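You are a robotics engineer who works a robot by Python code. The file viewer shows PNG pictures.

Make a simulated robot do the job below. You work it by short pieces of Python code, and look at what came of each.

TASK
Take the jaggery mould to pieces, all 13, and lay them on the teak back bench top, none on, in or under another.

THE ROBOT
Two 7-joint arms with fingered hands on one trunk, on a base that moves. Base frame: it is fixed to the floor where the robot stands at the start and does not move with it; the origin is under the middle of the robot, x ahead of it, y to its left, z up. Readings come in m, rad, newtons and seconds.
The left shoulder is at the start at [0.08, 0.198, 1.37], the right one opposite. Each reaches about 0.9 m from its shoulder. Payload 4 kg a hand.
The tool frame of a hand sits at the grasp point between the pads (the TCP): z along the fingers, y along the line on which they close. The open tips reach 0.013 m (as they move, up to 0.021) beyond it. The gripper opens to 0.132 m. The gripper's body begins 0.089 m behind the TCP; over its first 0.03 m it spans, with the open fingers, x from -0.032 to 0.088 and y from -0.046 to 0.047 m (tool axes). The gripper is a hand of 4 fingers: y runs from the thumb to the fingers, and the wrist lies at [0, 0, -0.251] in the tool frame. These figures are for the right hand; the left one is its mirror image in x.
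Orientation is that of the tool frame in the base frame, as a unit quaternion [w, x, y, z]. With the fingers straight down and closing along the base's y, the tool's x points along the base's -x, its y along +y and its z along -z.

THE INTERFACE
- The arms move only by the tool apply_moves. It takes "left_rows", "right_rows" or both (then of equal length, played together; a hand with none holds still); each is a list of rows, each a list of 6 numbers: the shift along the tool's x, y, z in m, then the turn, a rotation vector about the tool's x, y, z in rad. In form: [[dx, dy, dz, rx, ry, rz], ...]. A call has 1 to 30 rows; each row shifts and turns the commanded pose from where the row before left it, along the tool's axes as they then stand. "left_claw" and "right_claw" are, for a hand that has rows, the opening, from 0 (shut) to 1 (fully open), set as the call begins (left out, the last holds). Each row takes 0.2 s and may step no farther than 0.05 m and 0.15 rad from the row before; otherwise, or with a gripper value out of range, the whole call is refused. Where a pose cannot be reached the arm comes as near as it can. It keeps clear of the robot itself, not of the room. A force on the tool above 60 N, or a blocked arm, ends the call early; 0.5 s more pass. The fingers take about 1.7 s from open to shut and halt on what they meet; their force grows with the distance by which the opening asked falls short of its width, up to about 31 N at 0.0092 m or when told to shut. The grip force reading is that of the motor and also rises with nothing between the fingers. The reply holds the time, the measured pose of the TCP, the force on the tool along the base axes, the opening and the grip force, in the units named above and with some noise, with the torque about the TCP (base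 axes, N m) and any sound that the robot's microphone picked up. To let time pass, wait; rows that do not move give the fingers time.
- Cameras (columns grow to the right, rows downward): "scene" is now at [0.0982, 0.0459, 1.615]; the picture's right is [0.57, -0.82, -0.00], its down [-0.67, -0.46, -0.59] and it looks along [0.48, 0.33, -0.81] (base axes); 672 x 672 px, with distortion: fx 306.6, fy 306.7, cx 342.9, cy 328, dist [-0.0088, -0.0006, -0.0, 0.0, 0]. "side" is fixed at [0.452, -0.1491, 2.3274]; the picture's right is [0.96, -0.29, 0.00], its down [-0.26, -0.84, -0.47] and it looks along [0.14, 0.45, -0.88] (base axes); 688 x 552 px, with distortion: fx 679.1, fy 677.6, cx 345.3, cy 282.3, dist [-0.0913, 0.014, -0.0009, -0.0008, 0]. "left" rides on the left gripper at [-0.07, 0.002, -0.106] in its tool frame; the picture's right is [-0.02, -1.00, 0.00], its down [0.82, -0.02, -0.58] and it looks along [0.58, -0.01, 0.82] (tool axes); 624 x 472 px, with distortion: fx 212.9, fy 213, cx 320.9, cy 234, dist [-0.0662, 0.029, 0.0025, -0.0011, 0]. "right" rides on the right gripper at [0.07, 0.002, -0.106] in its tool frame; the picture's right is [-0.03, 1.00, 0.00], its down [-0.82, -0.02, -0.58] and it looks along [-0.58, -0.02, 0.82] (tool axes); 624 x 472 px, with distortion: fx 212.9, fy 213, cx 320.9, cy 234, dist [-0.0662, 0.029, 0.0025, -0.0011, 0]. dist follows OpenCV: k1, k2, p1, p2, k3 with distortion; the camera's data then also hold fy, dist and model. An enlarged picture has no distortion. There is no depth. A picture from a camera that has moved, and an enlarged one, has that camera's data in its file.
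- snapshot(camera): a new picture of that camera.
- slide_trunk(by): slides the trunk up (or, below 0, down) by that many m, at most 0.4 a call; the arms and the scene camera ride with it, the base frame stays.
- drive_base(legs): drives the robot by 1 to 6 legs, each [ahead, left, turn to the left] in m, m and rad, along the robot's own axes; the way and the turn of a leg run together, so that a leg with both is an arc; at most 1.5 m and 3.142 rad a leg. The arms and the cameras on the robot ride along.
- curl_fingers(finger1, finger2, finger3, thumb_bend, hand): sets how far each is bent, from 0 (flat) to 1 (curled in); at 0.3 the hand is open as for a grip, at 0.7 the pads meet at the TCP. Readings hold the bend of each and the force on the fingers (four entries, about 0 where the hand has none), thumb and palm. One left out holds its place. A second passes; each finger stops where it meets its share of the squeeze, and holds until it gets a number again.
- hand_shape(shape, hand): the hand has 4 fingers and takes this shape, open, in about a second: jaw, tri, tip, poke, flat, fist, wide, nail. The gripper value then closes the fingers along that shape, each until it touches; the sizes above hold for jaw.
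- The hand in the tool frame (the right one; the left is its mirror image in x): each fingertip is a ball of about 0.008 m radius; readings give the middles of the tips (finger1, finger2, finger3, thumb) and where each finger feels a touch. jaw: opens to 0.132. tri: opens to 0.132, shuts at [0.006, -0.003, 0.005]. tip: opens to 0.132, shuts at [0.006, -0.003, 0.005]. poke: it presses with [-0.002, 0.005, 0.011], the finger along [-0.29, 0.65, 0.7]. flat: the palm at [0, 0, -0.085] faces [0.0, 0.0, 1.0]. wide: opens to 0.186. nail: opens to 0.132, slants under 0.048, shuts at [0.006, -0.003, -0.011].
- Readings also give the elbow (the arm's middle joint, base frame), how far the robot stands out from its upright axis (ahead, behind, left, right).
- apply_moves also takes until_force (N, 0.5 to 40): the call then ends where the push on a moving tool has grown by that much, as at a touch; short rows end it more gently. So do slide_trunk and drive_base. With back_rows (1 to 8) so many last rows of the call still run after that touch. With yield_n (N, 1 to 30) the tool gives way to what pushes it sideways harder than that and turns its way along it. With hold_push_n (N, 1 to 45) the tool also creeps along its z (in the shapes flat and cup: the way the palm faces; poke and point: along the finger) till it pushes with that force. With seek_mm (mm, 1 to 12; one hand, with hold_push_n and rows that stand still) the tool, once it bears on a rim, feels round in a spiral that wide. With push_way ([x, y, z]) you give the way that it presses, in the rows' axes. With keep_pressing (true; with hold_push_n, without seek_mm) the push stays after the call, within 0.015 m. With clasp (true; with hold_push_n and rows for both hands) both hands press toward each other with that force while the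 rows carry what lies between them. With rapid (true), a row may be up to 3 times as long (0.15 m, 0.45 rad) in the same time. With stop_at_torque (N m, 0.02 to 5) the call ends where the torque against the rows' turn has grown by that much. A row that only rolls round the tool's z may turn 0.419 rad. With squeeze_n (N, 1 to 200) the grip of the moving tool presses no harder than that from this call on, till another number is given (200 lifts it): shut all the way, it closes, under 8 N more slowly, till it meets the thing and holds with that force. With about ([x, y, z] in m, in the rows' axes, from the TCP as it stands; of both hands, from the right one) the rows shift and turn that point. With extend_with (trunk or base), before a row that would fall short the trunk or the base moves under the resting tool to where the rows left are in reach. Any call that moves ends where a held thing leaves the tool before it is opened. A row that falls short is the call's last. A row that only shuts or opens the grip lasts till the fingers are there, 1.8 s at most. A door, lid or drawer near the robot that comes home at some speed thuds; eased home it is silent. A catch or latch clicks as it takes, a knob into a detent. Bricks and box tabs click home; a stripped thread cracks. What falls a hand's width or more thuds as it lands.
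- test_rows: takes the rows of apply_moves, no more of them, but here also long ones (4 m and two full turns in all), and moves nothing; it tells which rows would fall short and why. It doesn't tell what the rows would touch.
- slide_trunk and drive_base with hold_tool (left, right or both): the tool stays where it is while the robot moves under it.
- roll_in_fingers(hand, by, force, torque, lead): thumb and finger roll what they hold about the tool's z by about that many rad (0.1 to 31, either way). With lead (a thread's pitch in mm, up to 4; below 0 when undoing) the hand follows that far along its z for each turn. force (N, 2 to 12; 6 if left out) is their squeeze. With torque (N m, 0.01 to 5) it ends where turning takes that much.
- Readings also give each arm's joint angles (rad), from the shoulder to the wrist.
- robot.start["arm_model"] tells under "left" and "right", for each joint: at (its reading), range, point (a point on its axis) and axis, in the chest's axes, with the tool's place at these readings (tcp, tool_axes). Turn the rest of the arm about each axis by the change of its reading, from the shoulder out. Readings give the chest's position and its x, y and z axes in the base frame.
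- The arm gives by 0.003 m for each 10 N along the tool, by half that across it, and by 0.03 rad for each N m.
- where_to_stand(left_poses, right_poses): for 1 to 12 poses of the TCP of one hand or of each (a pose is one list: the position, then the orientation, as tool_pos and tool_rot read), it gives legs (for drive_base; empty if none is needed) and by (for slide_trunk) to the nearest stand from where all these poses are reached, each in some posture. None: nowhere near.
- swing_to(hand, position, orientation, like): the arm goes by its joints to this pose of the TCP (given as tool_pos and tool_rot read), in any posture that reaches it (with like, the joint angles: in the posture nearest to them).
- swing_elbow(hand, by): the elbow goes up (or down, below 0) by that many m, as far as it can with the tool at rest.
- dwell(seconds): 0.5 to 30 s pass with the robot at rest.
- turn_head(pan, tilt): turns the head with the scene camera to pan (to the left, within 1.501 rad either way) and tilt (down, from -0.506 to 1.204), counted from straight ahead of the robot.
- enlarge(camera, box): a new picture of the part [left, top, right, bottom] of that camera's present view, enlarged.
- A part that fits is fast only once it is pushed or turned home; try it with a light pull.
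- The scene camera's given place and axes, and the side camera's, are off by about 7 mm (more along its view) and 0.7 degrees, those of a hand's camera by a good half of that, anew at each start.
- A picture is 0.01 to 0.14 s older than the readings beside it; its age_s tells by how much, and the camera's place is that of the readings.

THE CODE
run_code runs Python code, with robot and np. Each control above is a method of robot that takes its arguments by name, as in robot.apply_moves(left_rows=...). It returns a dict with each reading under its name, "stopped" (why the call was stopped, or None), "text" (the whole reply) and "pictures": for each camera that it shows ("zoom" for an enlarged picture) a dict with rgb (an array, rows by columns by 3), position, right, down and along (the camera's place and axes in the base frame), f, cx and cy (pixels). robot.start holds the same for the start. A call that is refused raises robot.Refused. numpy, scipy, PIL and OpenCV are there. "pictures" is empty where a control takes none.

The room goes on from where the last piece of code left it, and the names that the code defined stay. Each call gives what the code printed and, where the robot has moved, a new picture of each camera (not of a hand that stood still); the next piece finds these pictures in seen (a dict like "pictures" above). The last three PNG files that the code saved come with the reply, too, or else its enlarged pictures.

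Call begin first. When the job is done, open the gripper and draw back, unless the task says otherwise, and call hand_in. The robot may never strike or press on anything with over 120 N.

Request:
begin()

```text
The code runs in /workdir/runs/start0.
t: 0.0
left_tool_pos: [0.3477, 0.4015, 0.9871]
left_tool_rot: [0.0, 0.0, 1.0, 0.001]
left_contact_force: [0.0, -0.2, 0.4]
left_wrist_torque: [-0.03, 0.02, 0.01]
left_finger_gap: 0.1321
left_finger_force: 0.0
left_shape: jaw
left_bend: [0.3, 0.3, 0.3, 0.3]
left_finger forces: [0.0, 0.0, 0.0, 0.0, 0.1, 0.0]
left_fingertips: [[-0.019, 0.0738, 0.0053], [0.0181, 0.0745, 0.0052], [0.0183, -0.0738, 0.0042], [-0.0177, -0.0733, 0.0053]]
left_joint angles: [0.651, -0.675, 1.466, 1.204, 1.098, -2.642, 2.018]
left_elbow: [0.1112, 0.2219, 1.1478]
right_tool_pos: [0.644, 0.0138, 1.097]
right_tool_rot: [0.0, 0.0, 1.0, 0.0]
right_contact_force: [-0.6, -0.6, 0.0]
right_wrist_torque: [0.01, -0.04, 0.02]
right_finger_gap: 0.1318
right_finger_force: 0.1
right_shape: jaw
right_bend: [0.3, 0.3, 0.3, 0.3]
right_finger forces: [0.0, 0.0, 0.0, 0.1, 0.1, 0.0]
right_fingertips: [[0.0184, 0.0743, 0.0047], [-0.0183, 0.0736, 0.0047], [-0.0181, -0.0741, 0.0059], [0.0179, -0.0733, 0.0052]]
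right_joint angles: [-0.36, 0.88, 0.524, 0.545, 2.128, 2.538, 0.916]
right_elbow: [0.3596, -0.0922, 1.2709]
trunk travel left (down, up): [-0.779, 0.061]
robot x, y, heading: [0.0043, 0.0029, -0.0]
stands out: [0.703, 0.275, 0.484, 0.284]
chest position: [0.0035, 0.0014, 1.3716]
chest axes: [[1.0, 0.0, -0.0024], [0.0, 1.0, -0.0011], [0.0024, 0.0011, 1.0]]
head pan, tilt: [0.602, 0.941]
at 0 s; pictures: scene, right, left, side
```

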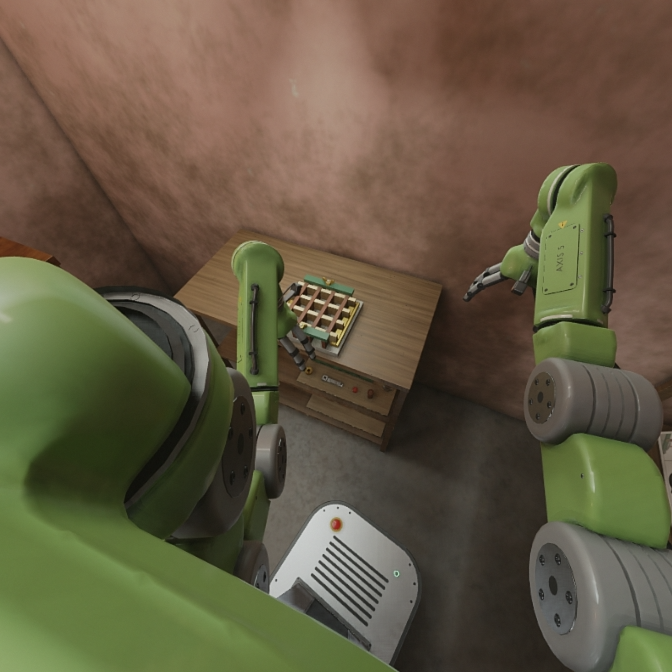

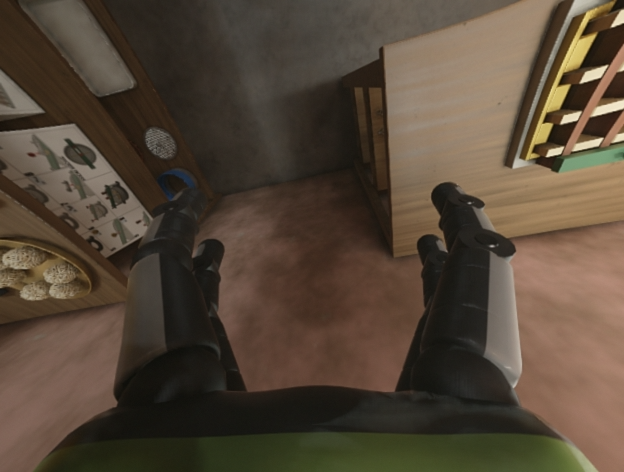

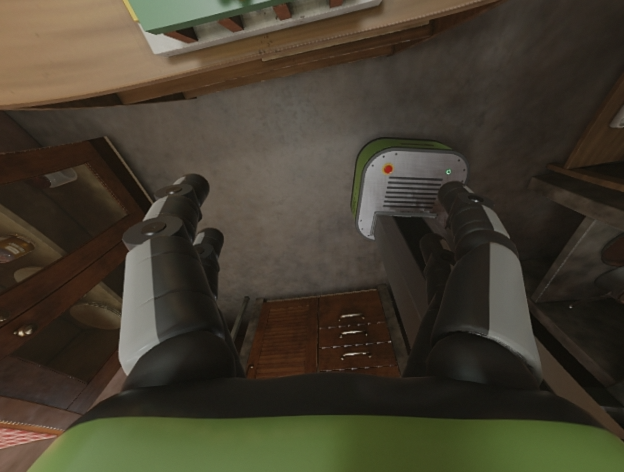

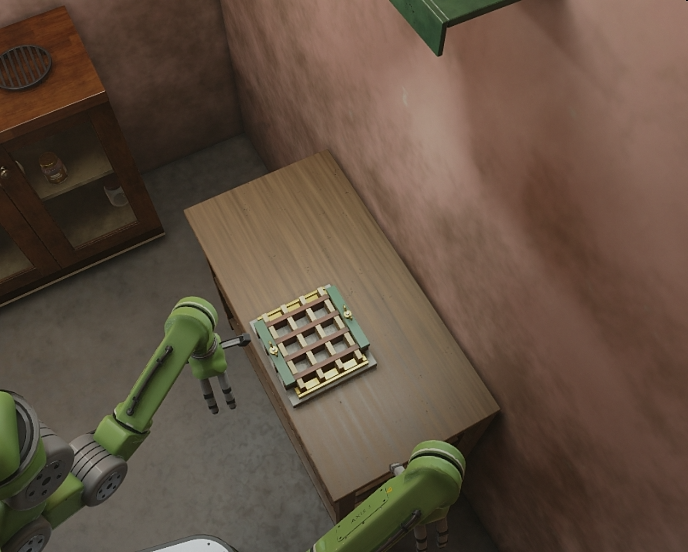

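```python
r=robot.enlarge(camera="side",box=[240,270,390,420])
print(r['text'])
r=robot.enlarge(camera="scene",box=[270,260,380,370])
print(r['text'])
print(robot.start.keys())
print(robot.start['arm_model'])
```

```text
3.62 times; it has an f, cx and cy of its own
6.11 times; it has an f, cx and cy of its own
dict_keys(['stopped', 'text', 't', 'left_tool_pos', 'left_tool_rot', 'left_contact_force', 'left_wrist_torque', 'left_finger_gap', 'left_finger_force', 'left_shape', 'left_bend', 'left_finger forces', 'left_fingertips', 'left_joint angles', 'left_elbow', 'right_tool_pos', 'right_tool_rot', 'right_contact_force', 'right_wrist_torque', 'right_finger_gap', 'right_finger_force', 'right_shape', 'right_bend', 'right_finger forces', 'right_fingertips', 'right_joint angles', 'right_elbow', 'trunk travel left (down, up)', 'robot x, y, heading', 'stands out', 'chest position', 'chest axes', 'head pan, tilt', 'pictures', 'arm_model'])
{'left': {'at': [0.65153, -0.67614, 1.46677, 1.20393, 1.09868, -2.64225, 2.01743], 'range': [[-1.8675, 1.8675], [-1.15192, 2.16421], [-0.45379, 1.65806], [0.03491, 2.56563], [-2.86234, 2.86234], [-2.86234, 2.86234], [-3.00197, 3.00197]], 'point': [[0.0764, 0.196, 0.1006], [0.0767, 0.1961, 0.0005], [-0.0066, 0.1325, -0.1307], [0.1087, 0.2204, -0.2229], [0.1913, 0.2833, -0.2153], [0.3414, 0.3979, -0.1295], [0.3418, 0.3982, -0.1995]], 'axis': [[-0.0024, -0.0011, 1.0], [0.6065, -0.7951, 0.0006], [0.6065, -0.7951, 0.0006], [0.6065, -0.7951, 0.0006], [-0.7238, -0.5524, -0.4136], [-0.377, -0.7825, 0.4955], [-0.0048, -0.0037, 1.0]], 'slides': [False, False, False, False, False, False, False], 'tcp': [0.3426, 0.3988, -0.3808], 'tool_axes': [[-1.0, 0.0007, -0.0048], [0.0007, 1.0, 0.0037], [0.0048, 0.0037, -1.0]]}, 'right': {'at': [-0.35901, 0.88017, 0.52447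, 0.54402, 2.12703, 2.53841, 0.91543], 'range': [[-1.8675, 1.8675], [-1.15192, 2.16421], [-0.45379, 1.65806], [0.03491, 2.56563], [-2.86234, 2.86234], [-2.86234, 2.86234], [-3.00197, 3.00197]], 'point': [[0.0764, -0.1991, 0.1002], [0.0767, -0.199, 0.0001], [0.1981, -0.1534, -0.1065], [0.3588, -0.0931, -0.0983], [0.4562, -0.0566, -0.0955], [0.6366, 0.0111, -0.0185], [0.6368, 0.0112, -0.0885]], 'axis': [[0.0024, 0.0011, -1.0], [0.3513, -0.9363, -0.0001], [0.3513, -0.9363, -0.0001], [0.3513, -0.9363, -0.0001], [0.8694, 0.3261, 0.3713], [0.5298, 0.6872, -0.4971], [0.004, 0.0014, -1.0]], 'slides': [False, False, False, False, False, False, False], 'tcp': [0.6376, 0.0115, -0.2699], 'tool_axes': [[-1.0, 0.0001, -0.004], [0.0001, 1.0, 0.0014], [0.004, 0.0014, -1.0]]}}
at 0 s; pictures: 002_zoom.png, 003_zoom.png
```

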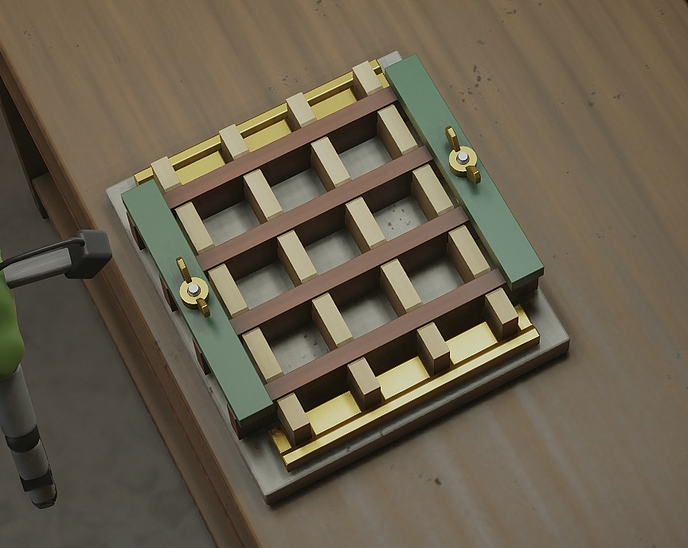

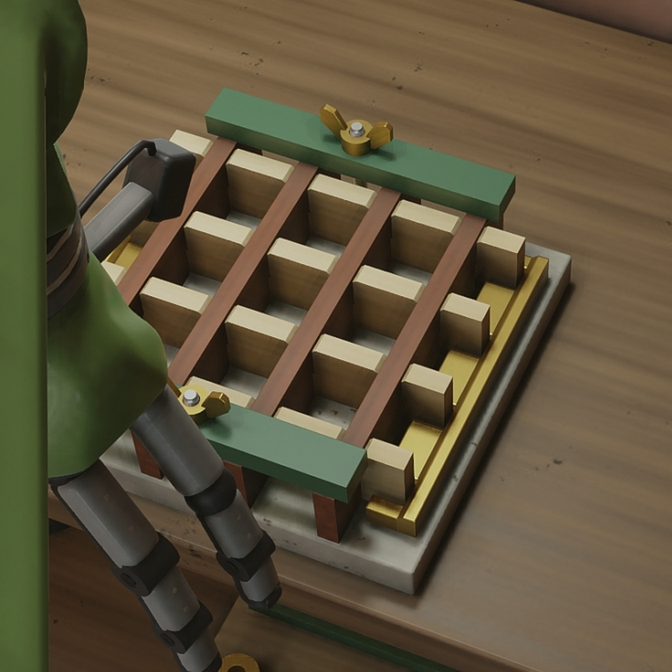

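```python
import numpy as np, cv2
from PIL import Image
P0=robot.start['pictures']
print({k:(v if k!='rgb' else v.shape) for k,v in P0['side'].items()})
print({k:(v if k!='rgb' else v.shape) for k,v in P0['left'].items()})
ims=[]
for pan,tilt in [(1.5,0.5),(0,0.5),(-1.5,0.5)]:
    r=robot.turn_head(pan=pan,tilt=tilt)
    s=robot.snapshot(camera='scene')
    ims.append(s['pictures']['scene']['rgb'])
for i,im in enumerate(ims): Image.fromarray(im).save(f'look{i}.png')
```

```text
{'position': array([ 0.452 , -0.1491,  2.3274]), 'right': array([ 0.9559, -0.2936,  0.    ]), 'down': array([-0.2596, -0.845 , -0.4675]), 'along': array([ 0.1373,  0.4469, -0.884 ]), 'f': 679.1, 'cx': 345.3, 'cy': 282.3, 'fy': 677.6, 'dist': array([-0.0913,  0.014 , -0.0009, -0.0008,  0.    ]), 'model': 'radial', 'age_s': 0.123, 'rgb': (552, 688, 3)}
{'position': array([0.4179, 0.4017, 1.0925]), 'right': array([ 0.0255, -0.9997, -0.0027]), 'down': array([-0.816 , -0.0224,  0.5776]), 'along': array([-0.5775, -0.0126, -0.8163]), 'f': 212.9, 'cx': 320.9, 'cy': 234.0, 'fy': 213.0, 'dist': array([-0.0662,  0.029 ,  0.0025, -0.0011,  0.    ]), 'model': 'radial', 'age_s': 0.045, 'rgb': (472, 624, 3)}
at 6 s; pictures: scene, side, look0.png, look1.png, look2.png
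```

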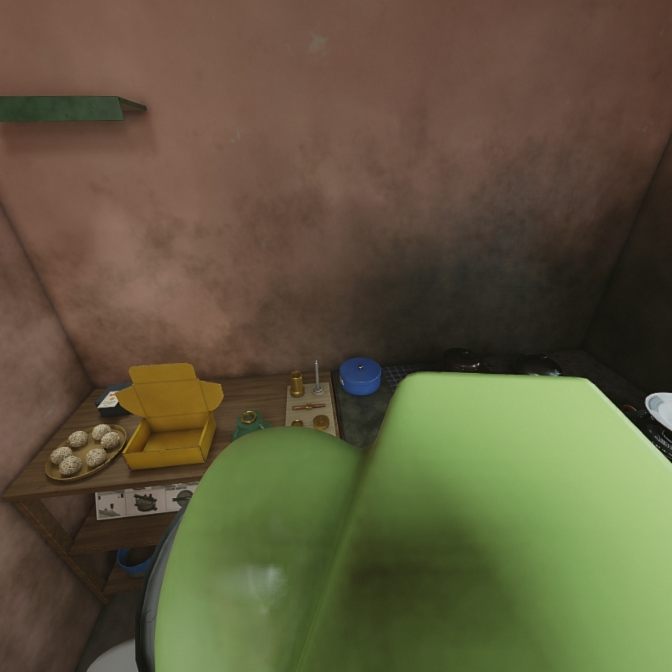

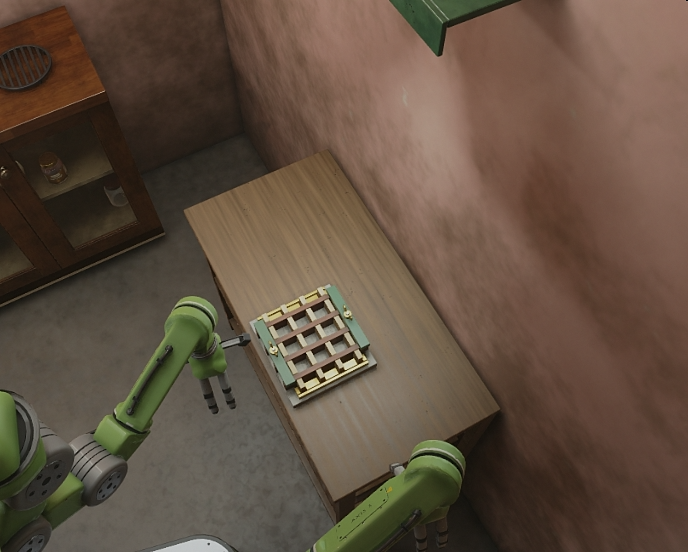

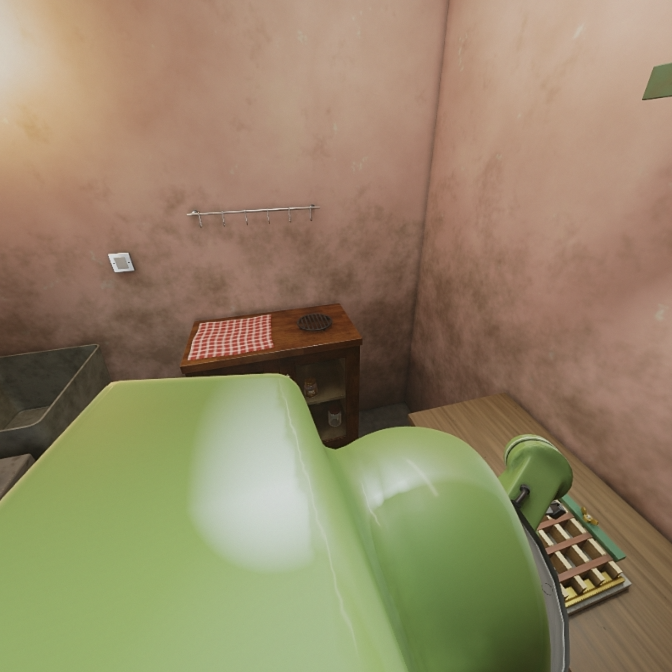

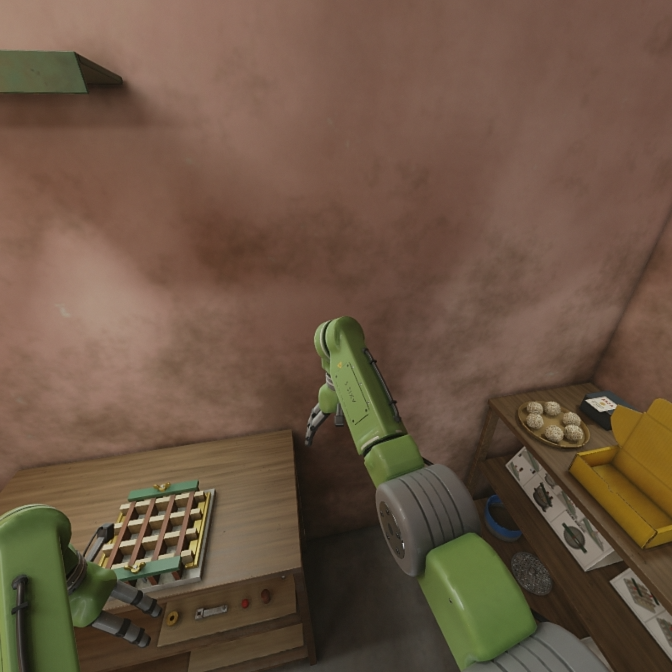

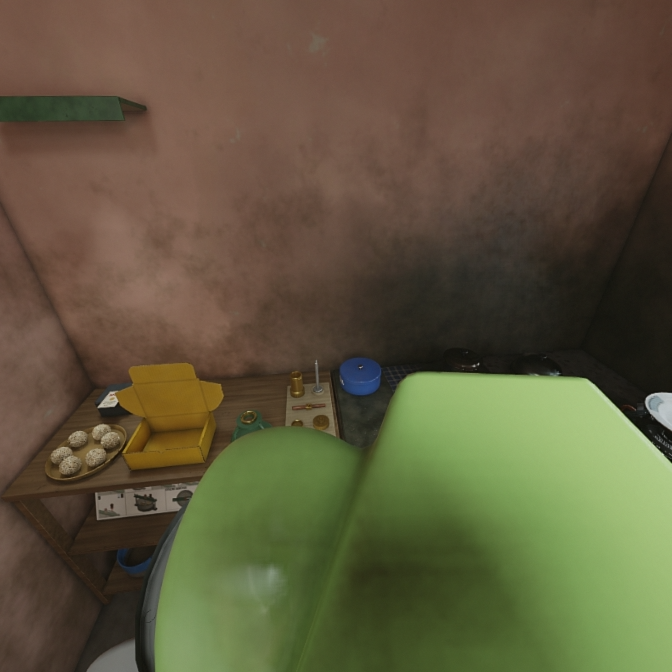

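```python
from scipy.spatial.transform import Rotation as Rot
np.set_printoptions(precision=4,suppress=True,linewidth=150)
def Kd(c):
    K=np.array([[c['f'],0,c['cx']],[0,c.get('fy',c['f']),c['cy']],[0,0,1.]])
    d=np.array(c.get('dist',np.zeros(5)),float) if c.get('dist',None) is not None else np.zeros(5)
    return K,d
def Rc(c): return np.array([c['right'],c['down'],c['along']])
def ray(c,uv):
    K,d=Kd(c)
    p=cv2.undistortPointsIter(np.array([[uv]],float),K,d,None,None,(cv2.TERM_CRITERIA_COUNT|cv2.TERM_CRITERIA_EPS,50,1e-9))[0,0]
    v=Rc(c).T@np.array([p[0],p[1],1.]); return np.array(c['position']),v/np.linalg.norm(v)
def onz(c,uv,z):
    o,v=ray(c,uv); return o+v*(z-o[2])/v[2]
def proj(c,P):
    K,d=Kd(c); P=np.atleast_2d(np.array(P,float))
    q=(P-np.array(c['position']))@Rc(c).T
    return cv2.projectPoints(q,np.zeros(3),np.zeros(3),K,d)[0][:,0,:]
def tri(obs):
    A=np.zeros((3,3));b=np.zeros(3);R=[]
    for c,uv in obs:
        o,v=ray(c,uv);M=np.eye(3)-np.outer(v,v);A+=M;b+=M@o;R.append((M,o))
    p=np.linalg.solve(A,b); return p,[round(float(np.linalg.norm(M@(p-o))),4) for M,o in R]
S=P0['side'];C=P0['scene']
for n,a,b in [('FR',(336,502),(409,390)),('BR',(500,409),(442,285)),('FL',(184,210),(174,294)),('BL',(329,150),(241,229)),('nutfar',(348,313.5),(328.3,281)),('nutnear',(273.5,350),(301,325)),('baseFR',(294,405),(337.5,353))]:
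    print(n,tri([(S,a),(C,b)]))
```

```text
FR (array([0.5087, 0.1032, 0.8064]), [0.003, 0.003])
BR (array([0.9295, 0.1904, 0.8198]), [0.0015, 0.0015])
FL (array([0.3456, 0.9199, 0.8488]), [0.0086, 0.0086])
BL (array([0.7717, 1.046 , 0.7963]), [0.0016, 0.0016])
nutfar (array([0.6568, 0.4915, 0.8951]), [0.0027, 0.0027])
nutnear (array([0.4683, 0.4538, 0.8927]), [0.0032, 0.0032])
baseFR (array([0.4795, 0.3325, 0.8347]), [0.0042, 0.0042])
at 6 s; pictures: none, as the robot has not moved
```

```python
ST={'r':robot.start}
def upd(r):
    if 'left_tool_pos' in r: ST['r']=r
    return r
def q2R(q): return Rot.from_quat([q[1],q[2],q[3],q[0]])
def R2q(R):
    q=R.as_quat(); return [float(q[3]),float(q[0]),float(q[1]),float(q[2])]
def pose(h):
    r=ST['r']; return np.array(r[h+'_tool_pos']),q2R(r[h+'_tool_rot'])
def down(yaw,tilt=0):
    # yaw 0: tool y along base +y, tool x along base -x
    return Rot.from_euler('z',yaw)*Rot.from_quat([0,1,0,0])*Rot.from_euler('y',tilt)
def mkrows(p0,R0,p1,R1,step=0.04,rstep=0.13,nmin=1):
    dp=np.array(p1)-p0; rv=(R0.inv()*R1).as_rotvec()
    n=int(max(nmin,np.ceil(np.linalg.norm(dp)/step),np.ceil(np.linalg.norm(rv)/rstep)))
    rows=[];R=R0
    for i in range(n):
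        rows.append([float(x) for x in np.r_[R.inv().apply(dp/n),rv/n]]); R=R*Rot.from_rotvec(rv/n)
    return rows
def show(h,r=None):
    r=r or ST['r']
    R=q2R(r[h+'_tool_rot']); y=R.apply([0,1,0]); z=R.apply([0,0,1])
    print(h,'t',r['t'],'pos',np.array(r[h+'_tool_pos']),'yaw %.3f'%np.arctan2(-y[0],y[1]),'z',z.round(3),'F',r[h+'_contact_force'],'T',r[h+'_wrist_torque'],'gap',r[h+'_finger_gap'],'gf',r[h+'_finger_force'],'ff',r[h+'_finger forces'],'stopped',r['stopped'])
def mv(h,p=None,R=None,claw=None,step=0.04,rstep=0.13,nmin=1,quiet=False,hold=0,**kw):
    p0,R0=pose(h)
    p=p0 if p is None else np.array(p,float); R=R0 if R is None else R
    rows=mkrows(p0,R0,p,R,step,rstep,nmin)+[[0]*6]*hold
    while rows:
        a={h+'_rows':rows[:30]}; rows=rows[30:]
        if claw is not None: a[h+'_claw']=claw
        r=upd(robot.apply_moves(**a,**kw))
        if r['stopped']: break
    if not quiet: show(h)
    return r
def test(h,p,R):
    p0,R0=pose(h); rows=mkrows(p0,R0,p,R,0.05,0.15)
    if len(rows)>30: rows=mkrows(p0,R0,p,R,0.2,0.4)
    return robot.test_rows(**{h+'_rows':rows})['text']
upd(robot.turn_head(pan=0,tilt=0.95))
r=mv('left',pose('left')[0]+[0,0,0.11])
print(r['text'])
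```

```text
left t 8.3 pos [0.3474 0.3989 1.016 ] yaw -0.000 z [ 0.     0.002 -1.   ] F [0.6, 0.7, -0.6] T [-0.01, 0.0, 0.04] gap 0.1321 gf 0.1 ff [0.0, 0.0, 0.1, 0.0, 0.0, 0.1] stopped None
t: 8.3
left_tool_pos: [0.3474, 0.3989, 1.016]
left_tool_rot: [0.0, 0.0, 1.0, 0.001]
left_contact_force: [0.6, 0.7, -0.6]
left_wrist_torque: [-0.01, 0.0, 0.04]
left_finger_gap: 0.1321
left_finger_force: 0.1
left_shape: jaw
left_bend: [0.3, 0.3, 0.3, 0.3]
left_finger forces: [0.0, 0.0, 0.1, 0.0, 0.0, 0.1]
left_fingertips: [[-0.019, 0.0738, 0.0053], [0.0181, 0.0745, 0.0052], [0.0183, -0.0738, 0.0042], [-0.0177, -0.0733, 0.0053]]
left_joint angles: [0.648, -0.73, 1.627, 1.124, 1.162, -2.716, 2.084]
left_elbow: [0.1133, 0.2249, 1.1673]
left hand out of reach, approached as far as the arm can: row 1 (row 1: the arm would meet the robot's body; short by 0.008 m and 0.0 rad)
right_tool_pos: [0.6436, 0.0135, 1.0972]
right_tool_rot: [0.0, 0.0, 1.0, -0.001]
right_contact_force: [0.2, 0.5, 0.0]
right_wrist_torque: [-0.02, 0.02, -0.01]
right_finger_gap: 0.1318
right_finger_force: 0.1
right_shape: jaw
right_bend: [0.3, 0.3, 0.3, 0.3]
right_finger forces: [0.1, 0.0, 0.0, 0.0, 0.0, 0.1]
right_fingertips: [[0.0184, 0.0743, 0.0047], [-0.0183, 0.0736, 0.0047], [-0.0181, -0.0741, 0.0059], [0.0179, -0.0733, 0.0052]]
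right_joint angles: [-0.36, 0.883, 0.524, 0.541, 2.126, 2.539, 0.916]
right_elbow: [0.3596, -0.0922, 1.2709]
left joints allow a turn about the tool's z of: [5.236, 0.0]
trunk travel left (down, up): [-0.779, 0.061]
robot x, y, heading: [0.0043, 0.0029, -0.0]
stands out: [0.703, 0.275, 0.483, 0.284]
chest position: [0.0031, 0.0009, 1.3715]
chest axes: [[1.0, 0.0, -0.0021], [0.0, 1.0, -0.0007], [0.0021, 0.0007, 1.0]]
head pan, tilt: [0.0, 0.949]
at 8 s; pictures: scene, left, side
```

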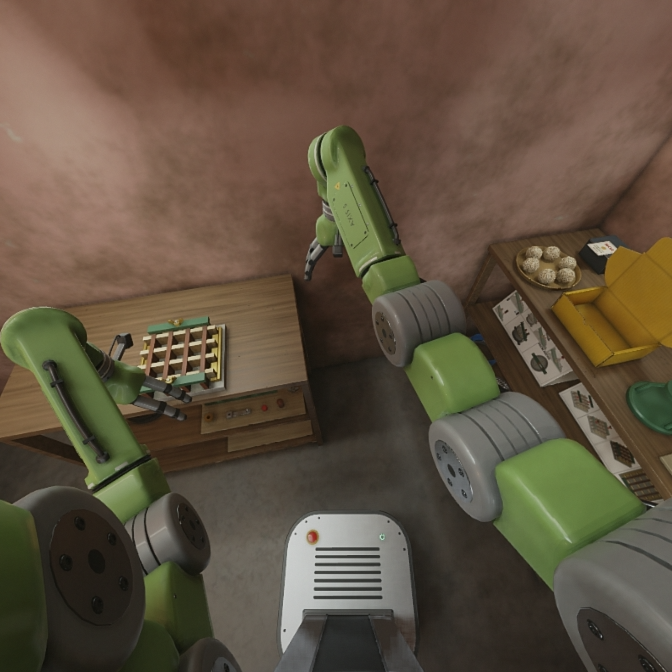

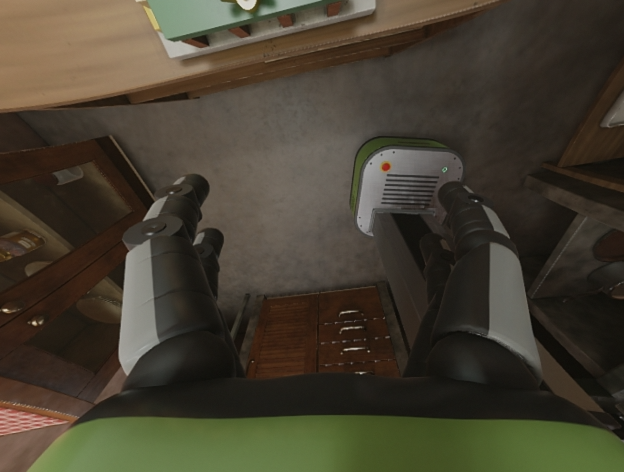

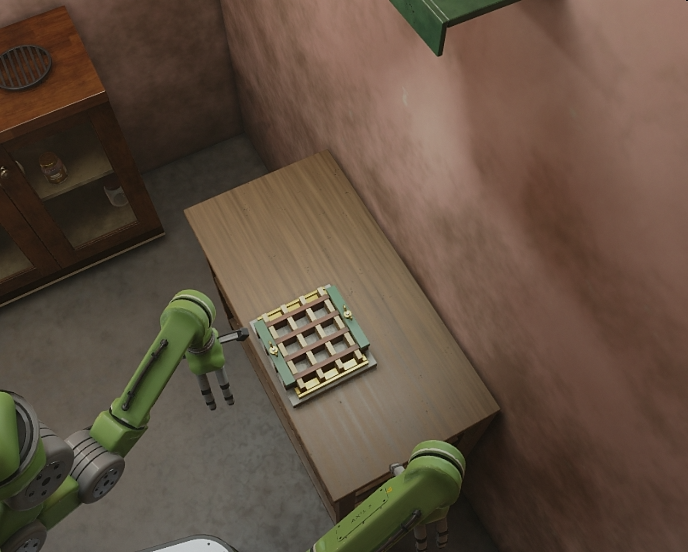

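```python
r=upd(robot.drive_base(legs=[[0.03,0.44,0],[0,0,0.204]]))
print(r['text'])
```

```text
t: 12.6
left_tool_pos: [0.2938, 0.899, 1.0147]
left_tool_rot: [-0.001, -0.098, 0.995, 0.0]
left_contact_force: [0.2, -0.3, 0.4]
left_wrist_torque: [0.01, -0.02, 0.01]
left_finger_gap: 0.1321
left_finger_force: 0.1
left_shape: jaw
left_bend: [0.3, 0.3, 0.3, 0.3]
left_finger forces: [0.1, 0.0, 0.1, 0.0, 0.0, 0.0]
left_fingertips: [[-0.019, 0.0738, 0.0053], [0.0181, 0.0745, 0.0052], [0.0183, -0.0738, 0.0042], [-0.0177, -0.0733, 0.0053]]
left_joint angles: [0.649, -0.73, 1.628, 1.122, 1.162, -2.716, 2.084]
left_elbow: [0.1005, 0.6812, 1.1693]
right_tool_pos: [0.6598, 0.5801, 1.0974]
right_tool_rot: [0.0, -0.099, 0.995, -0.002]
right_contact_force: [0.8, 0.5, -0.5]
right_wrist_torque: [-0.03, 0.02, 0.0]
right_finger_gap: 0.1318
right_finger_force: 0.0
right_shape: jaw
right_bend: [0.3, 0.3, 0.3, 0.3]
right_finger forces: [0.1, 0.0, 0.0, 0.0, 0.0, 0.0]
right_fingertips: [[0.0184, 0.0743, 0.0047], [-0.0183, 0.0736, 0.0047], [-0.0181, -0.0741, 0.0059], [0.0179, -0.0733, 0.0052]]
right_joint angles: [-0.36, 0.881, 0.524, 0.541, 2.126, 2.539, 0.916]
right_elbow: [0.4037, 0.4212, 1.2686]
trunk travel left (down, up): [-0.779, 0.061]
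robot x, y, heading: [0.0314, 0.4433, 0.194]
stands out: [0.703, 0.275, 0.484, 0.282]
chest position: [0.0341, 0.4411, 1.3701]
chest axes: [[0.9805, 0.1965, -0.0024], [-0.1965, 0.9805, -0.002], [0.0019, 0.0024, 1.0]]
head pan, tilt: [0.0, 0.949]
at 13 s; pictures: scene, right, left, side
```

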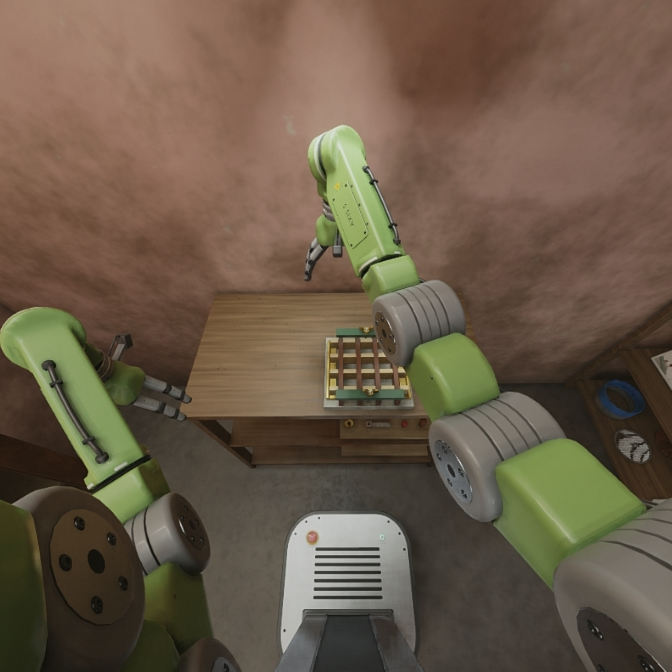

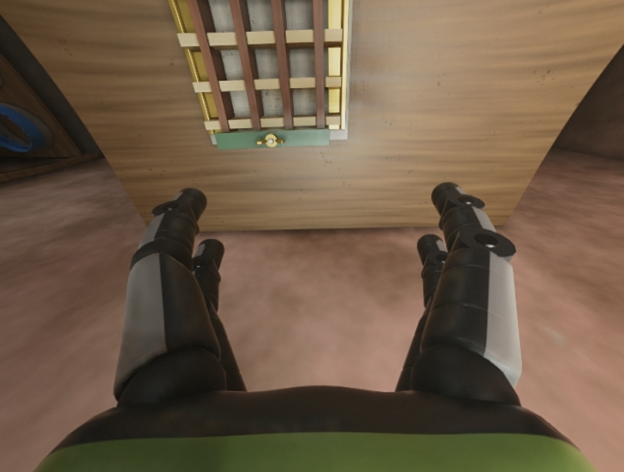

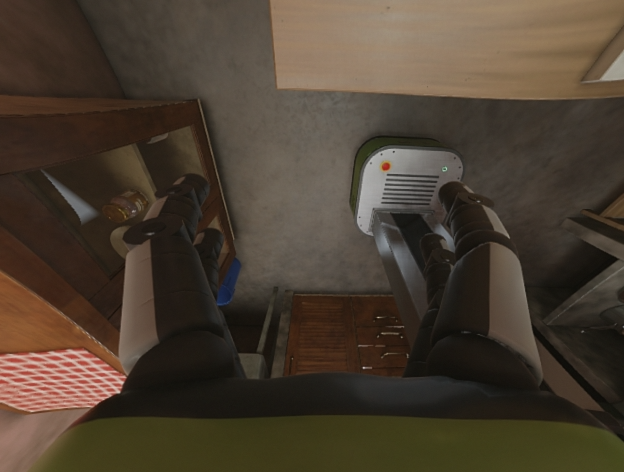

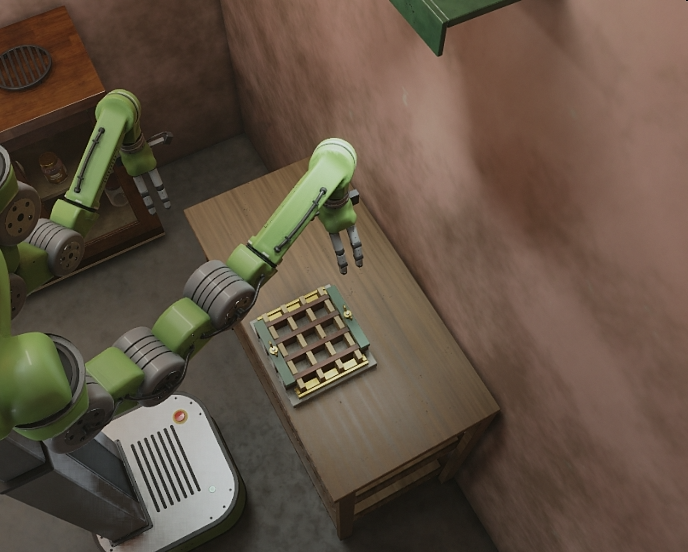

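```python
TH=0.2; O=np.array([0.5625,0.4727,0])
def W(u,v,z): return O+Rot.from_euler('z',TH).apply([u,v,z])
def B(p): return Rot.from_euler('z',-TH).apply(np.array(p)-O)
V={}
V['a']=seen['right']
def snap(cam):
    return robot.snapshot(camera=cam)['pictures'][cam]
def save(c,name,box=None,k=2):
    im=Image.fromarray(c['rgb'])
    if box is not None: im=im.crop(box)
    im=im.resize((int(im.width*k),int(im.height*k)),Image.LANCZOS); im.save(name+'.png')
print(B(pose('right')[0]))
for n,(u,v,z) in {'b':(0.0,-0.06,1.0),'c':(-0.10,0.0,0.99)}.items():
    print(test('right',W(u,v,z),down(TH)))
    mv('right',W(u,v,z),down(TH),hold=2)
    V[n]=snap('right'); save(V[n],'v'+n)
```

```text
[0.1167 0.0859 1.0974]
every row is in reach
right fingertips at the last pose, as now bent (base frame): [[0.541, 0.48, 0.995], [0.576, 0.487, 0.995], [0.605, 0.342, 0.995], [0.57, 0.335, 0.995]]
right t 14.6 pos [0.5743 0.4121 0.997 ] yaw 0.198 z [ 0.    -0.002 -1.   ] F [0.3, -0.9, 1.7] T [0.01, 0.01, -0.02] gap 0.1318 gf 0.1 ff [0.1, 0.1, 0.0, 0.0, 0.0, 0.0] stopped None
every row is in reach
right fingertips at the last pose, as now bent (base frame): [[0.431, 0.521, 0.989], [0.466, 0.528, 0.989], [0.496, 0.383, 0.988], [0.46, 0.376, 0.988]]
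right t 16.6 pos [0.4644 0.4543 0.9925] yaw 0.198 z [-0.003  0.008 -1.   ] F [-0.2, 0.2, -0.6] T [-0.02, 0.01, 0.02] gap 0.1318 gf 0.1 ff [0.1, 0.0, 0.0, 0.1, 0.1, 0.0] stopped None
at 17 s; pictures: scene, right, side, vb.png, vc.png
```

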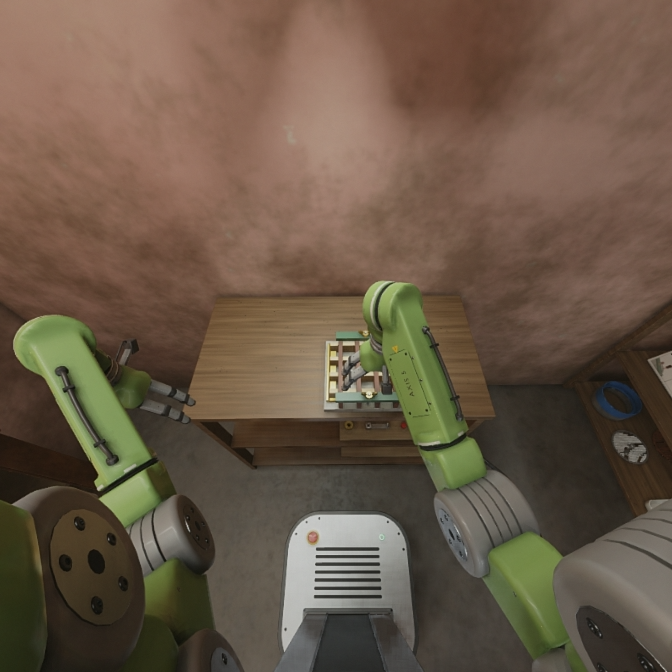

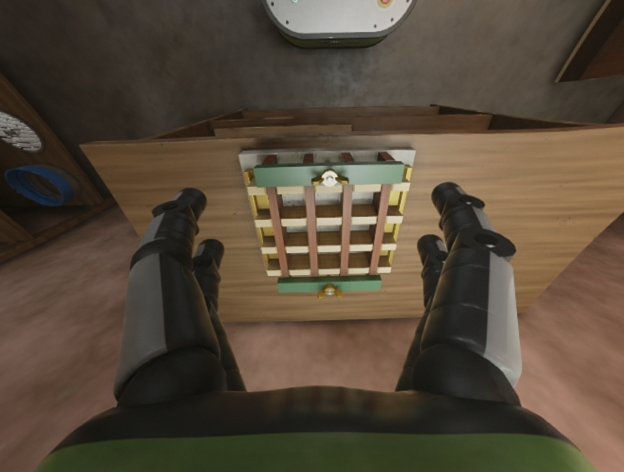

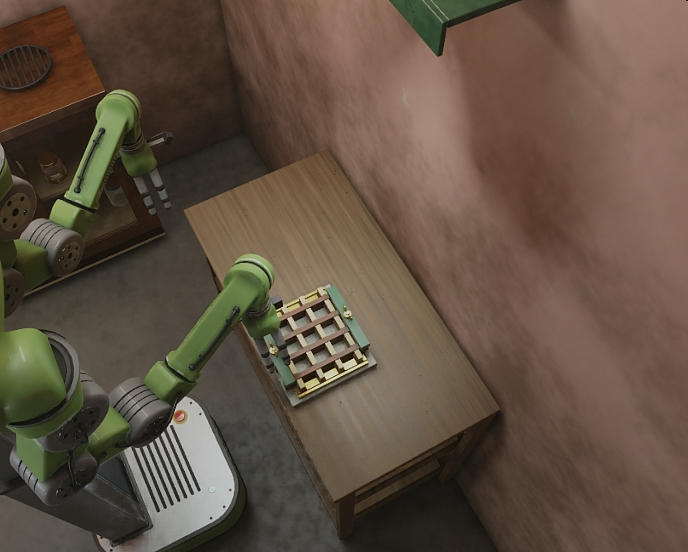

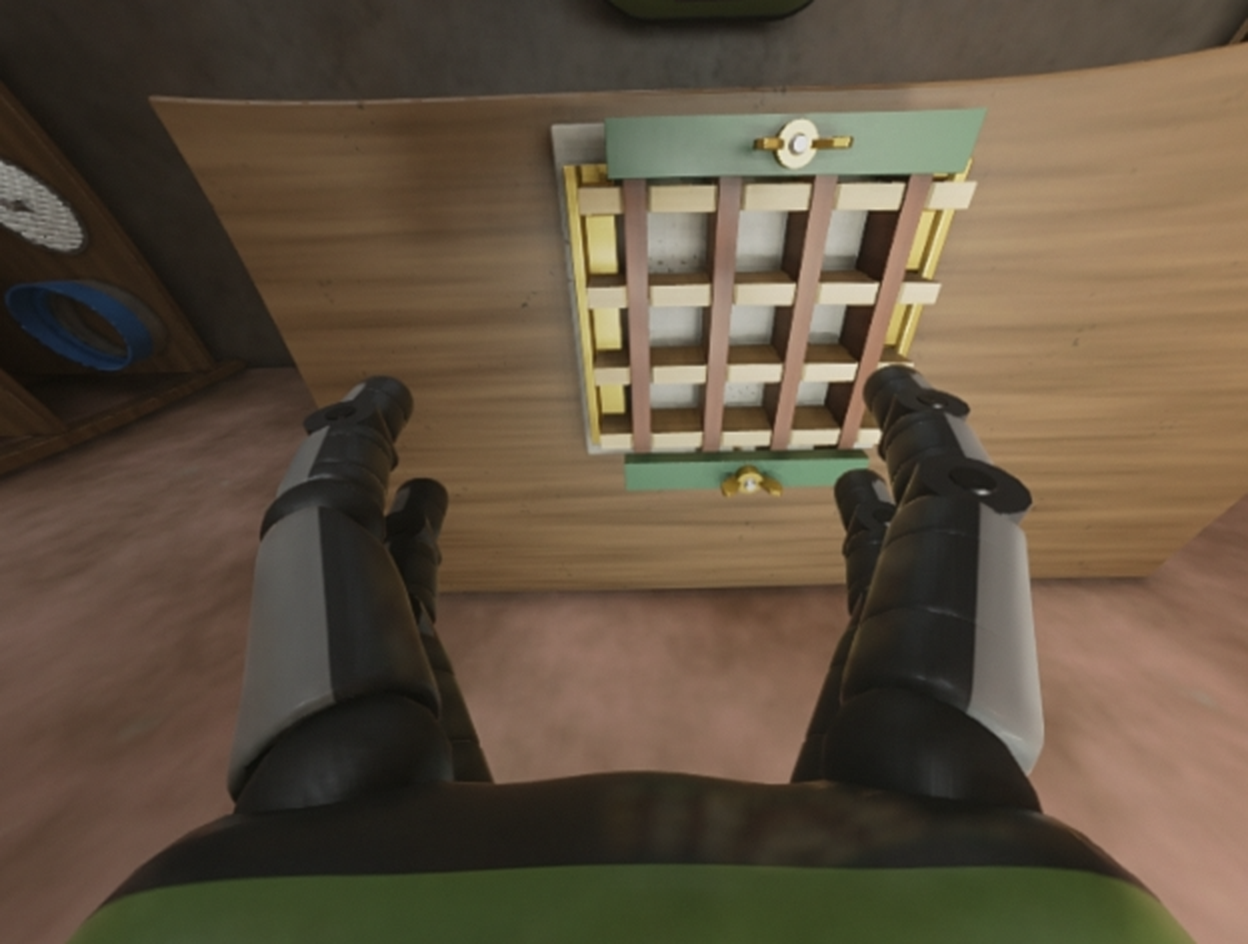

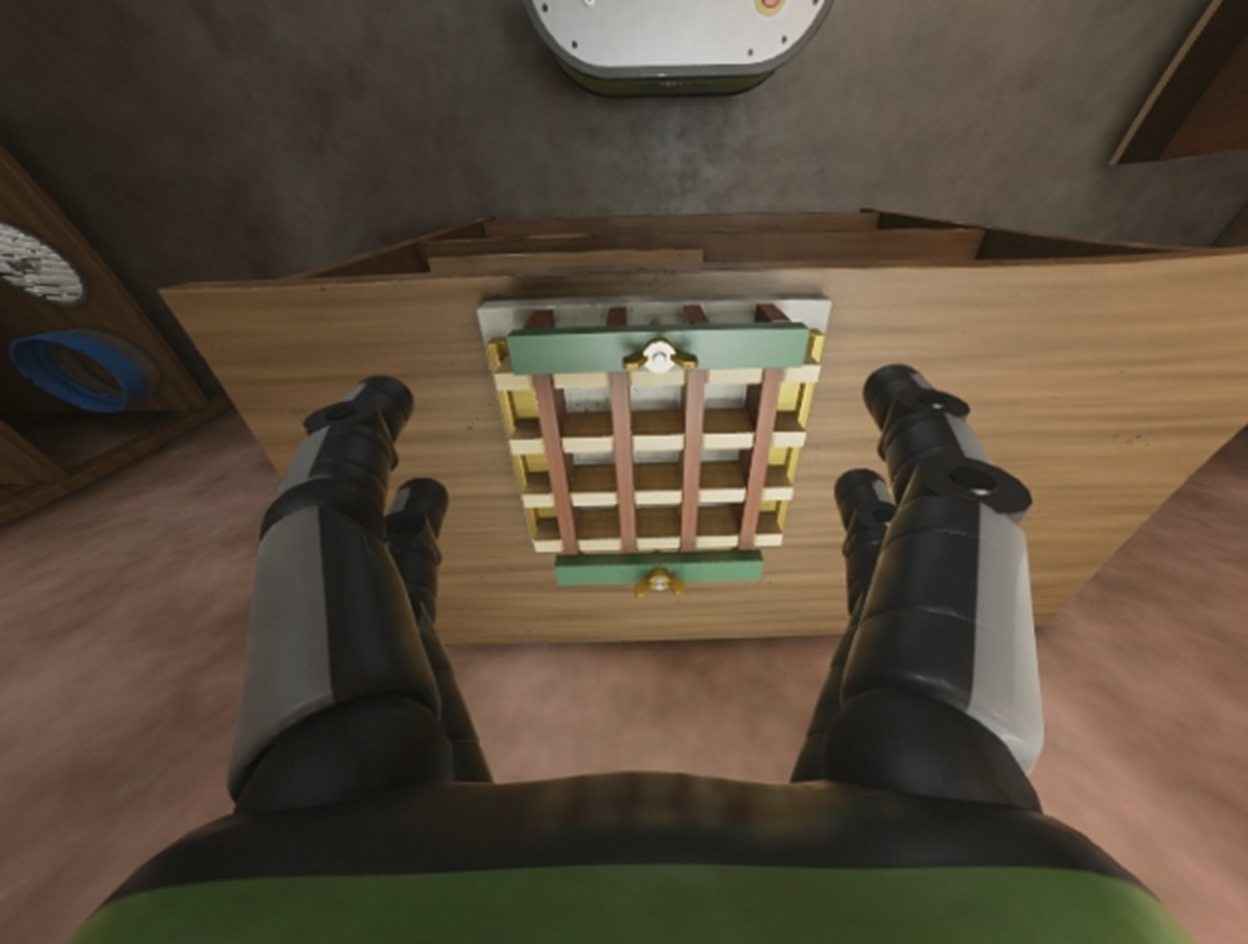

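```python
def zoom(cam,box):
    return robot.enlarge(camera=cam,box=[int(round(b)) for b in box])['pictures']['zoom']
def zoomat(cam,P,half=50,c=None):
    c=c or snap(cam)
    u,v=proj(c,P)[0]; H,Wd=c['rgb'].shape[:2]
    hh=half*H/Wd
    u=np.clip(u,half,Wd-half); v=np.clip(v,hh,H-hh)
    z=zoom(cam,[u-half,v-hh,u+half,v+hh])
    if cam in('left','right'):
        z['tool']=pose(cam)
    return z
def sheet(cs,name,cols=2):
    ims=[c['rgb'] if isinstance(c,dict) else c for c in cs]
    H=max(i.shape[0] for i in ims);Wd=max(i.shape[1] for i in ims)
    rows=(len(ims)+cols-1)//cols
    out=np.zeros((H*rows,Wd*cols,3),np.uint8)
    for k,i in enumerate(ims): out[(k//cols)*H:(k//cols)*H+i.shape[0],(k%cols)*Wd:(k%cols)*Wd+i.shape[1]]=i
    Image.fromarray(out).save(name+'.png'); print(name,'cell',Wd,H)
NN=W(-0.096,0,0.893);NF=W(0.096,0,0.893)
Z={}
def settle(h='right'):
    return upd(robot.dwell(seconds=0.5))
settle(); Z['n0']=zoomat('right',NN,52); Z['f0']=zoomat('right',NF,52)
print(ST['r']['right_joint angles'])
for n,(u,v,z,yaw) in {'1':(-0.06,0.0,0.96,1.57),'2':(0.06,0.0,0.96,1.57),'3':(0.06,0.0,0.96,0)}.items():
    print(test('right',W(u,v,z),down(TH+yaw)))
print(test('right',W(-0.06,0,0.96),down(TH-1.57)))
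sheet([Z['n0'],Z['f0']],'s')
print({k:v for k,v in Z['n0'].items() if k!='rgb'})
```

```text
[-0.347, -0.478, 1.326, 1.138, 2.068, 2.621, 0.84]
every row is in reach
right fingertips at the last pose, as now bent (base frame): [[0.435, 0.426, 0.954], [0.428, 0.461, 0.954], [0.573, 0.491, 0.954], [0.58, 0.456, 0.954]]
every row is in reach
right fingertips at the last pose, as now bent (base frame): [[0.553, 0.451, 0.954], [0.545, 0.486, 0.954], [0.69, 0.516, 0.954], [0.697, 0.48, 0.954]]
every row is in reach
right fingertips at the last pose, as now bent (base frame): [[0.589, 0.552, 0.954], [0.624, 0.559, 0.954], [0.654, 0.414, 0.955], [0.619, 0.407, 0.955]]
every row is in reach
right fingertips at the last pose, as now bent (base frame): [[0.572, 0.491, 0.954], [0.58, 0.456, 0.954], [0.435, 0.426, 0.954], [0.428, 0.461, 0.954]]
s cell 624 471
{'position': array([0.3962, 0.4397, 1.0997]), 'right': array([-0.1725,  0.9849,  0.0089]), 'down': array([0.8053, 0.1358, 0.5772]), 'along': array([ 0.5673,  0.1068, -0.8166]), 'f': 1238.1, 'cx': 316.9, 'cy': 587.5, 'age_s': 0.044, 'tool': (array([0.4631, 0.4539, 0.994 ]), Rotation.from_matrix(array([[-0.9804, -0.197 , -0.0028],
                            [-0.197 ,  0.9804,  0.0078],
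                            [ 0.0012,  0.0082, -1.    ]])))}
at 17 s; pictures: scene, side, s.png
```

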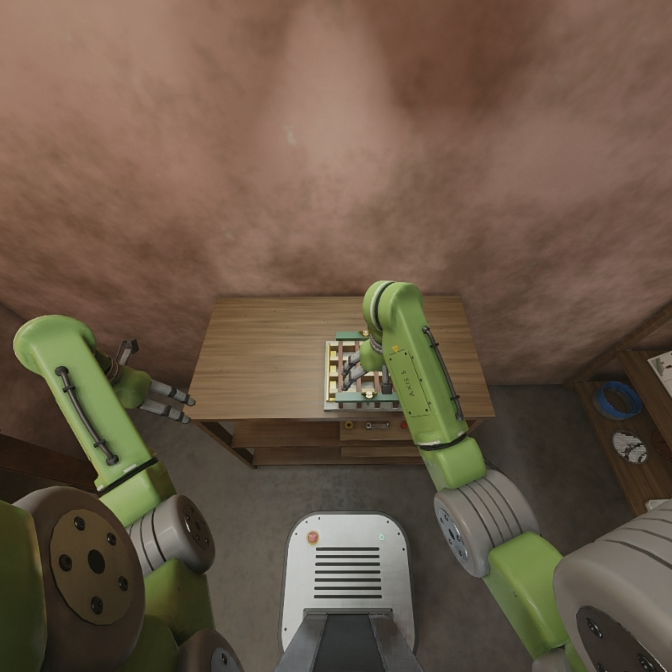

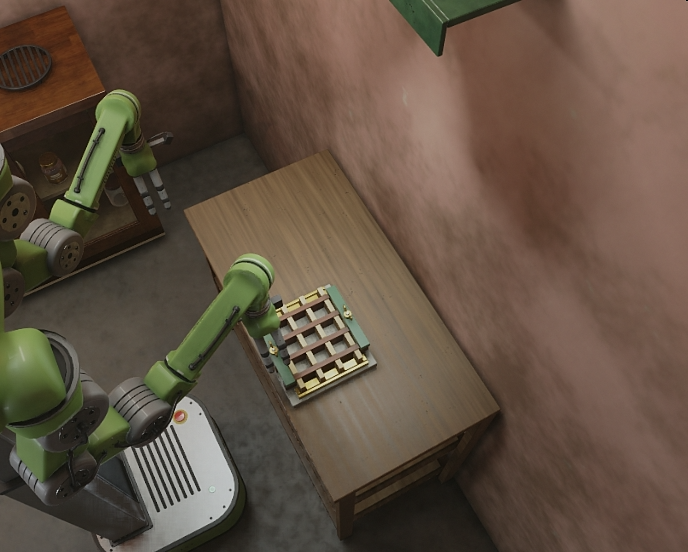

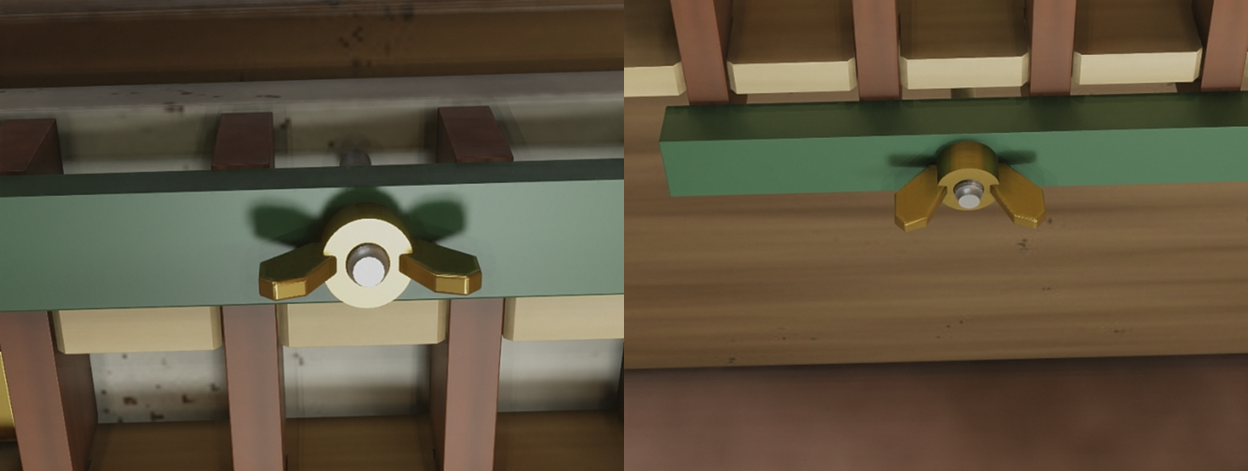

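```python
for n,(u,v,z,yaw) in {'1':(-0.06,0.0,0.965,1.57),'2':(0.06,-0.02,0.965,1.57),'3':(0.05,0.0,0.965,0),'4':(0.02,0.02,0.965,-1.57)}.items():
    mv('right',W(u,v,z),down(TH+yaw),hold=2); settle()
    V[n]=snap('right'); V[n]['tool']=pose('right')
    Z['n'+n]=zoomat('right',NN,52,V[n]); Z['f'+n]=zoomat('right',NF,52,V[n])
    print(ST['r']['right_joint angles'])
sheet([Z['n1'],Z['f1'],Z['n2'],Z['f2']],'s1')
sheet([Z['n3'],Z['f3'],Z['n4'],Z['f4']],'s2')
sheet([V[k] for k in '1234'],'s3')
```

```text
right t 20.3 pos [0.5047 0.4605 0.9649] yaw 1.775 z [-0.001 -0.004 -1.   ] F [0.4, -0.1, 0.0] T [0.0, 0.0, 0.01] gap 0.1318 gf 0.0 ff [0.1, 0.1, 0.0, 0.0, 0.1, 0.0] stopped None
[-0.318, -0.374, 1.389, 0.812, 2.292, 2.306, -0.534]
right t 22.5 pos [0.6234 0.4611 0.9652] yaw 1.775 z [-0.     0.003 -1.   ] F [0.0, -0.7, -0.5] T [-0.01, 0.04, -0.01] gap 0.1318 gf 0.1 ff [0.1, 0.0, 0.0, 0.0, 0.1, 0.0] stopped None
[-0.202, 0.216, 1.009, 0.525, 2.381, 2.178, -0.567]
right t 26.1 pos [0.6108 0.4852 0.9652] yaw 0.192 z [-0.001  0.006 -1.   ] F [0.0, 0.0, 0.8] T [0.01, -0.02, 0.0] gap 0.1318 gf 0.0 ff [0.0, 0.1, 0.0, 0.1, 0.0, 0.1] stopped None
[-0.251, 0.269, 0.775, 0.801, 2.283, 2.335, 0.962]
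right t 29.8 pos [0.5783 0.4954 0.9655] yaw -1.368 z [ 0.004 -0.008 -1.   ] F [0.4, 0.5, 0.7] T [-0.02, -0.02, -0.02] gap 0.1318 gf 0.1 ff [0.0, 0.0, 0.1, 0.0, 0.0, 0.0] stopped None
[-0.305, 0.243, 0.606, 1.094, 2.129, 2.524, 2.435]
s1 cell 624 471
s2 cell 624 471
s3 cell 624 472
at 30 s; pictures: scene, right, side, s1.png, s2.png, s3.png
```

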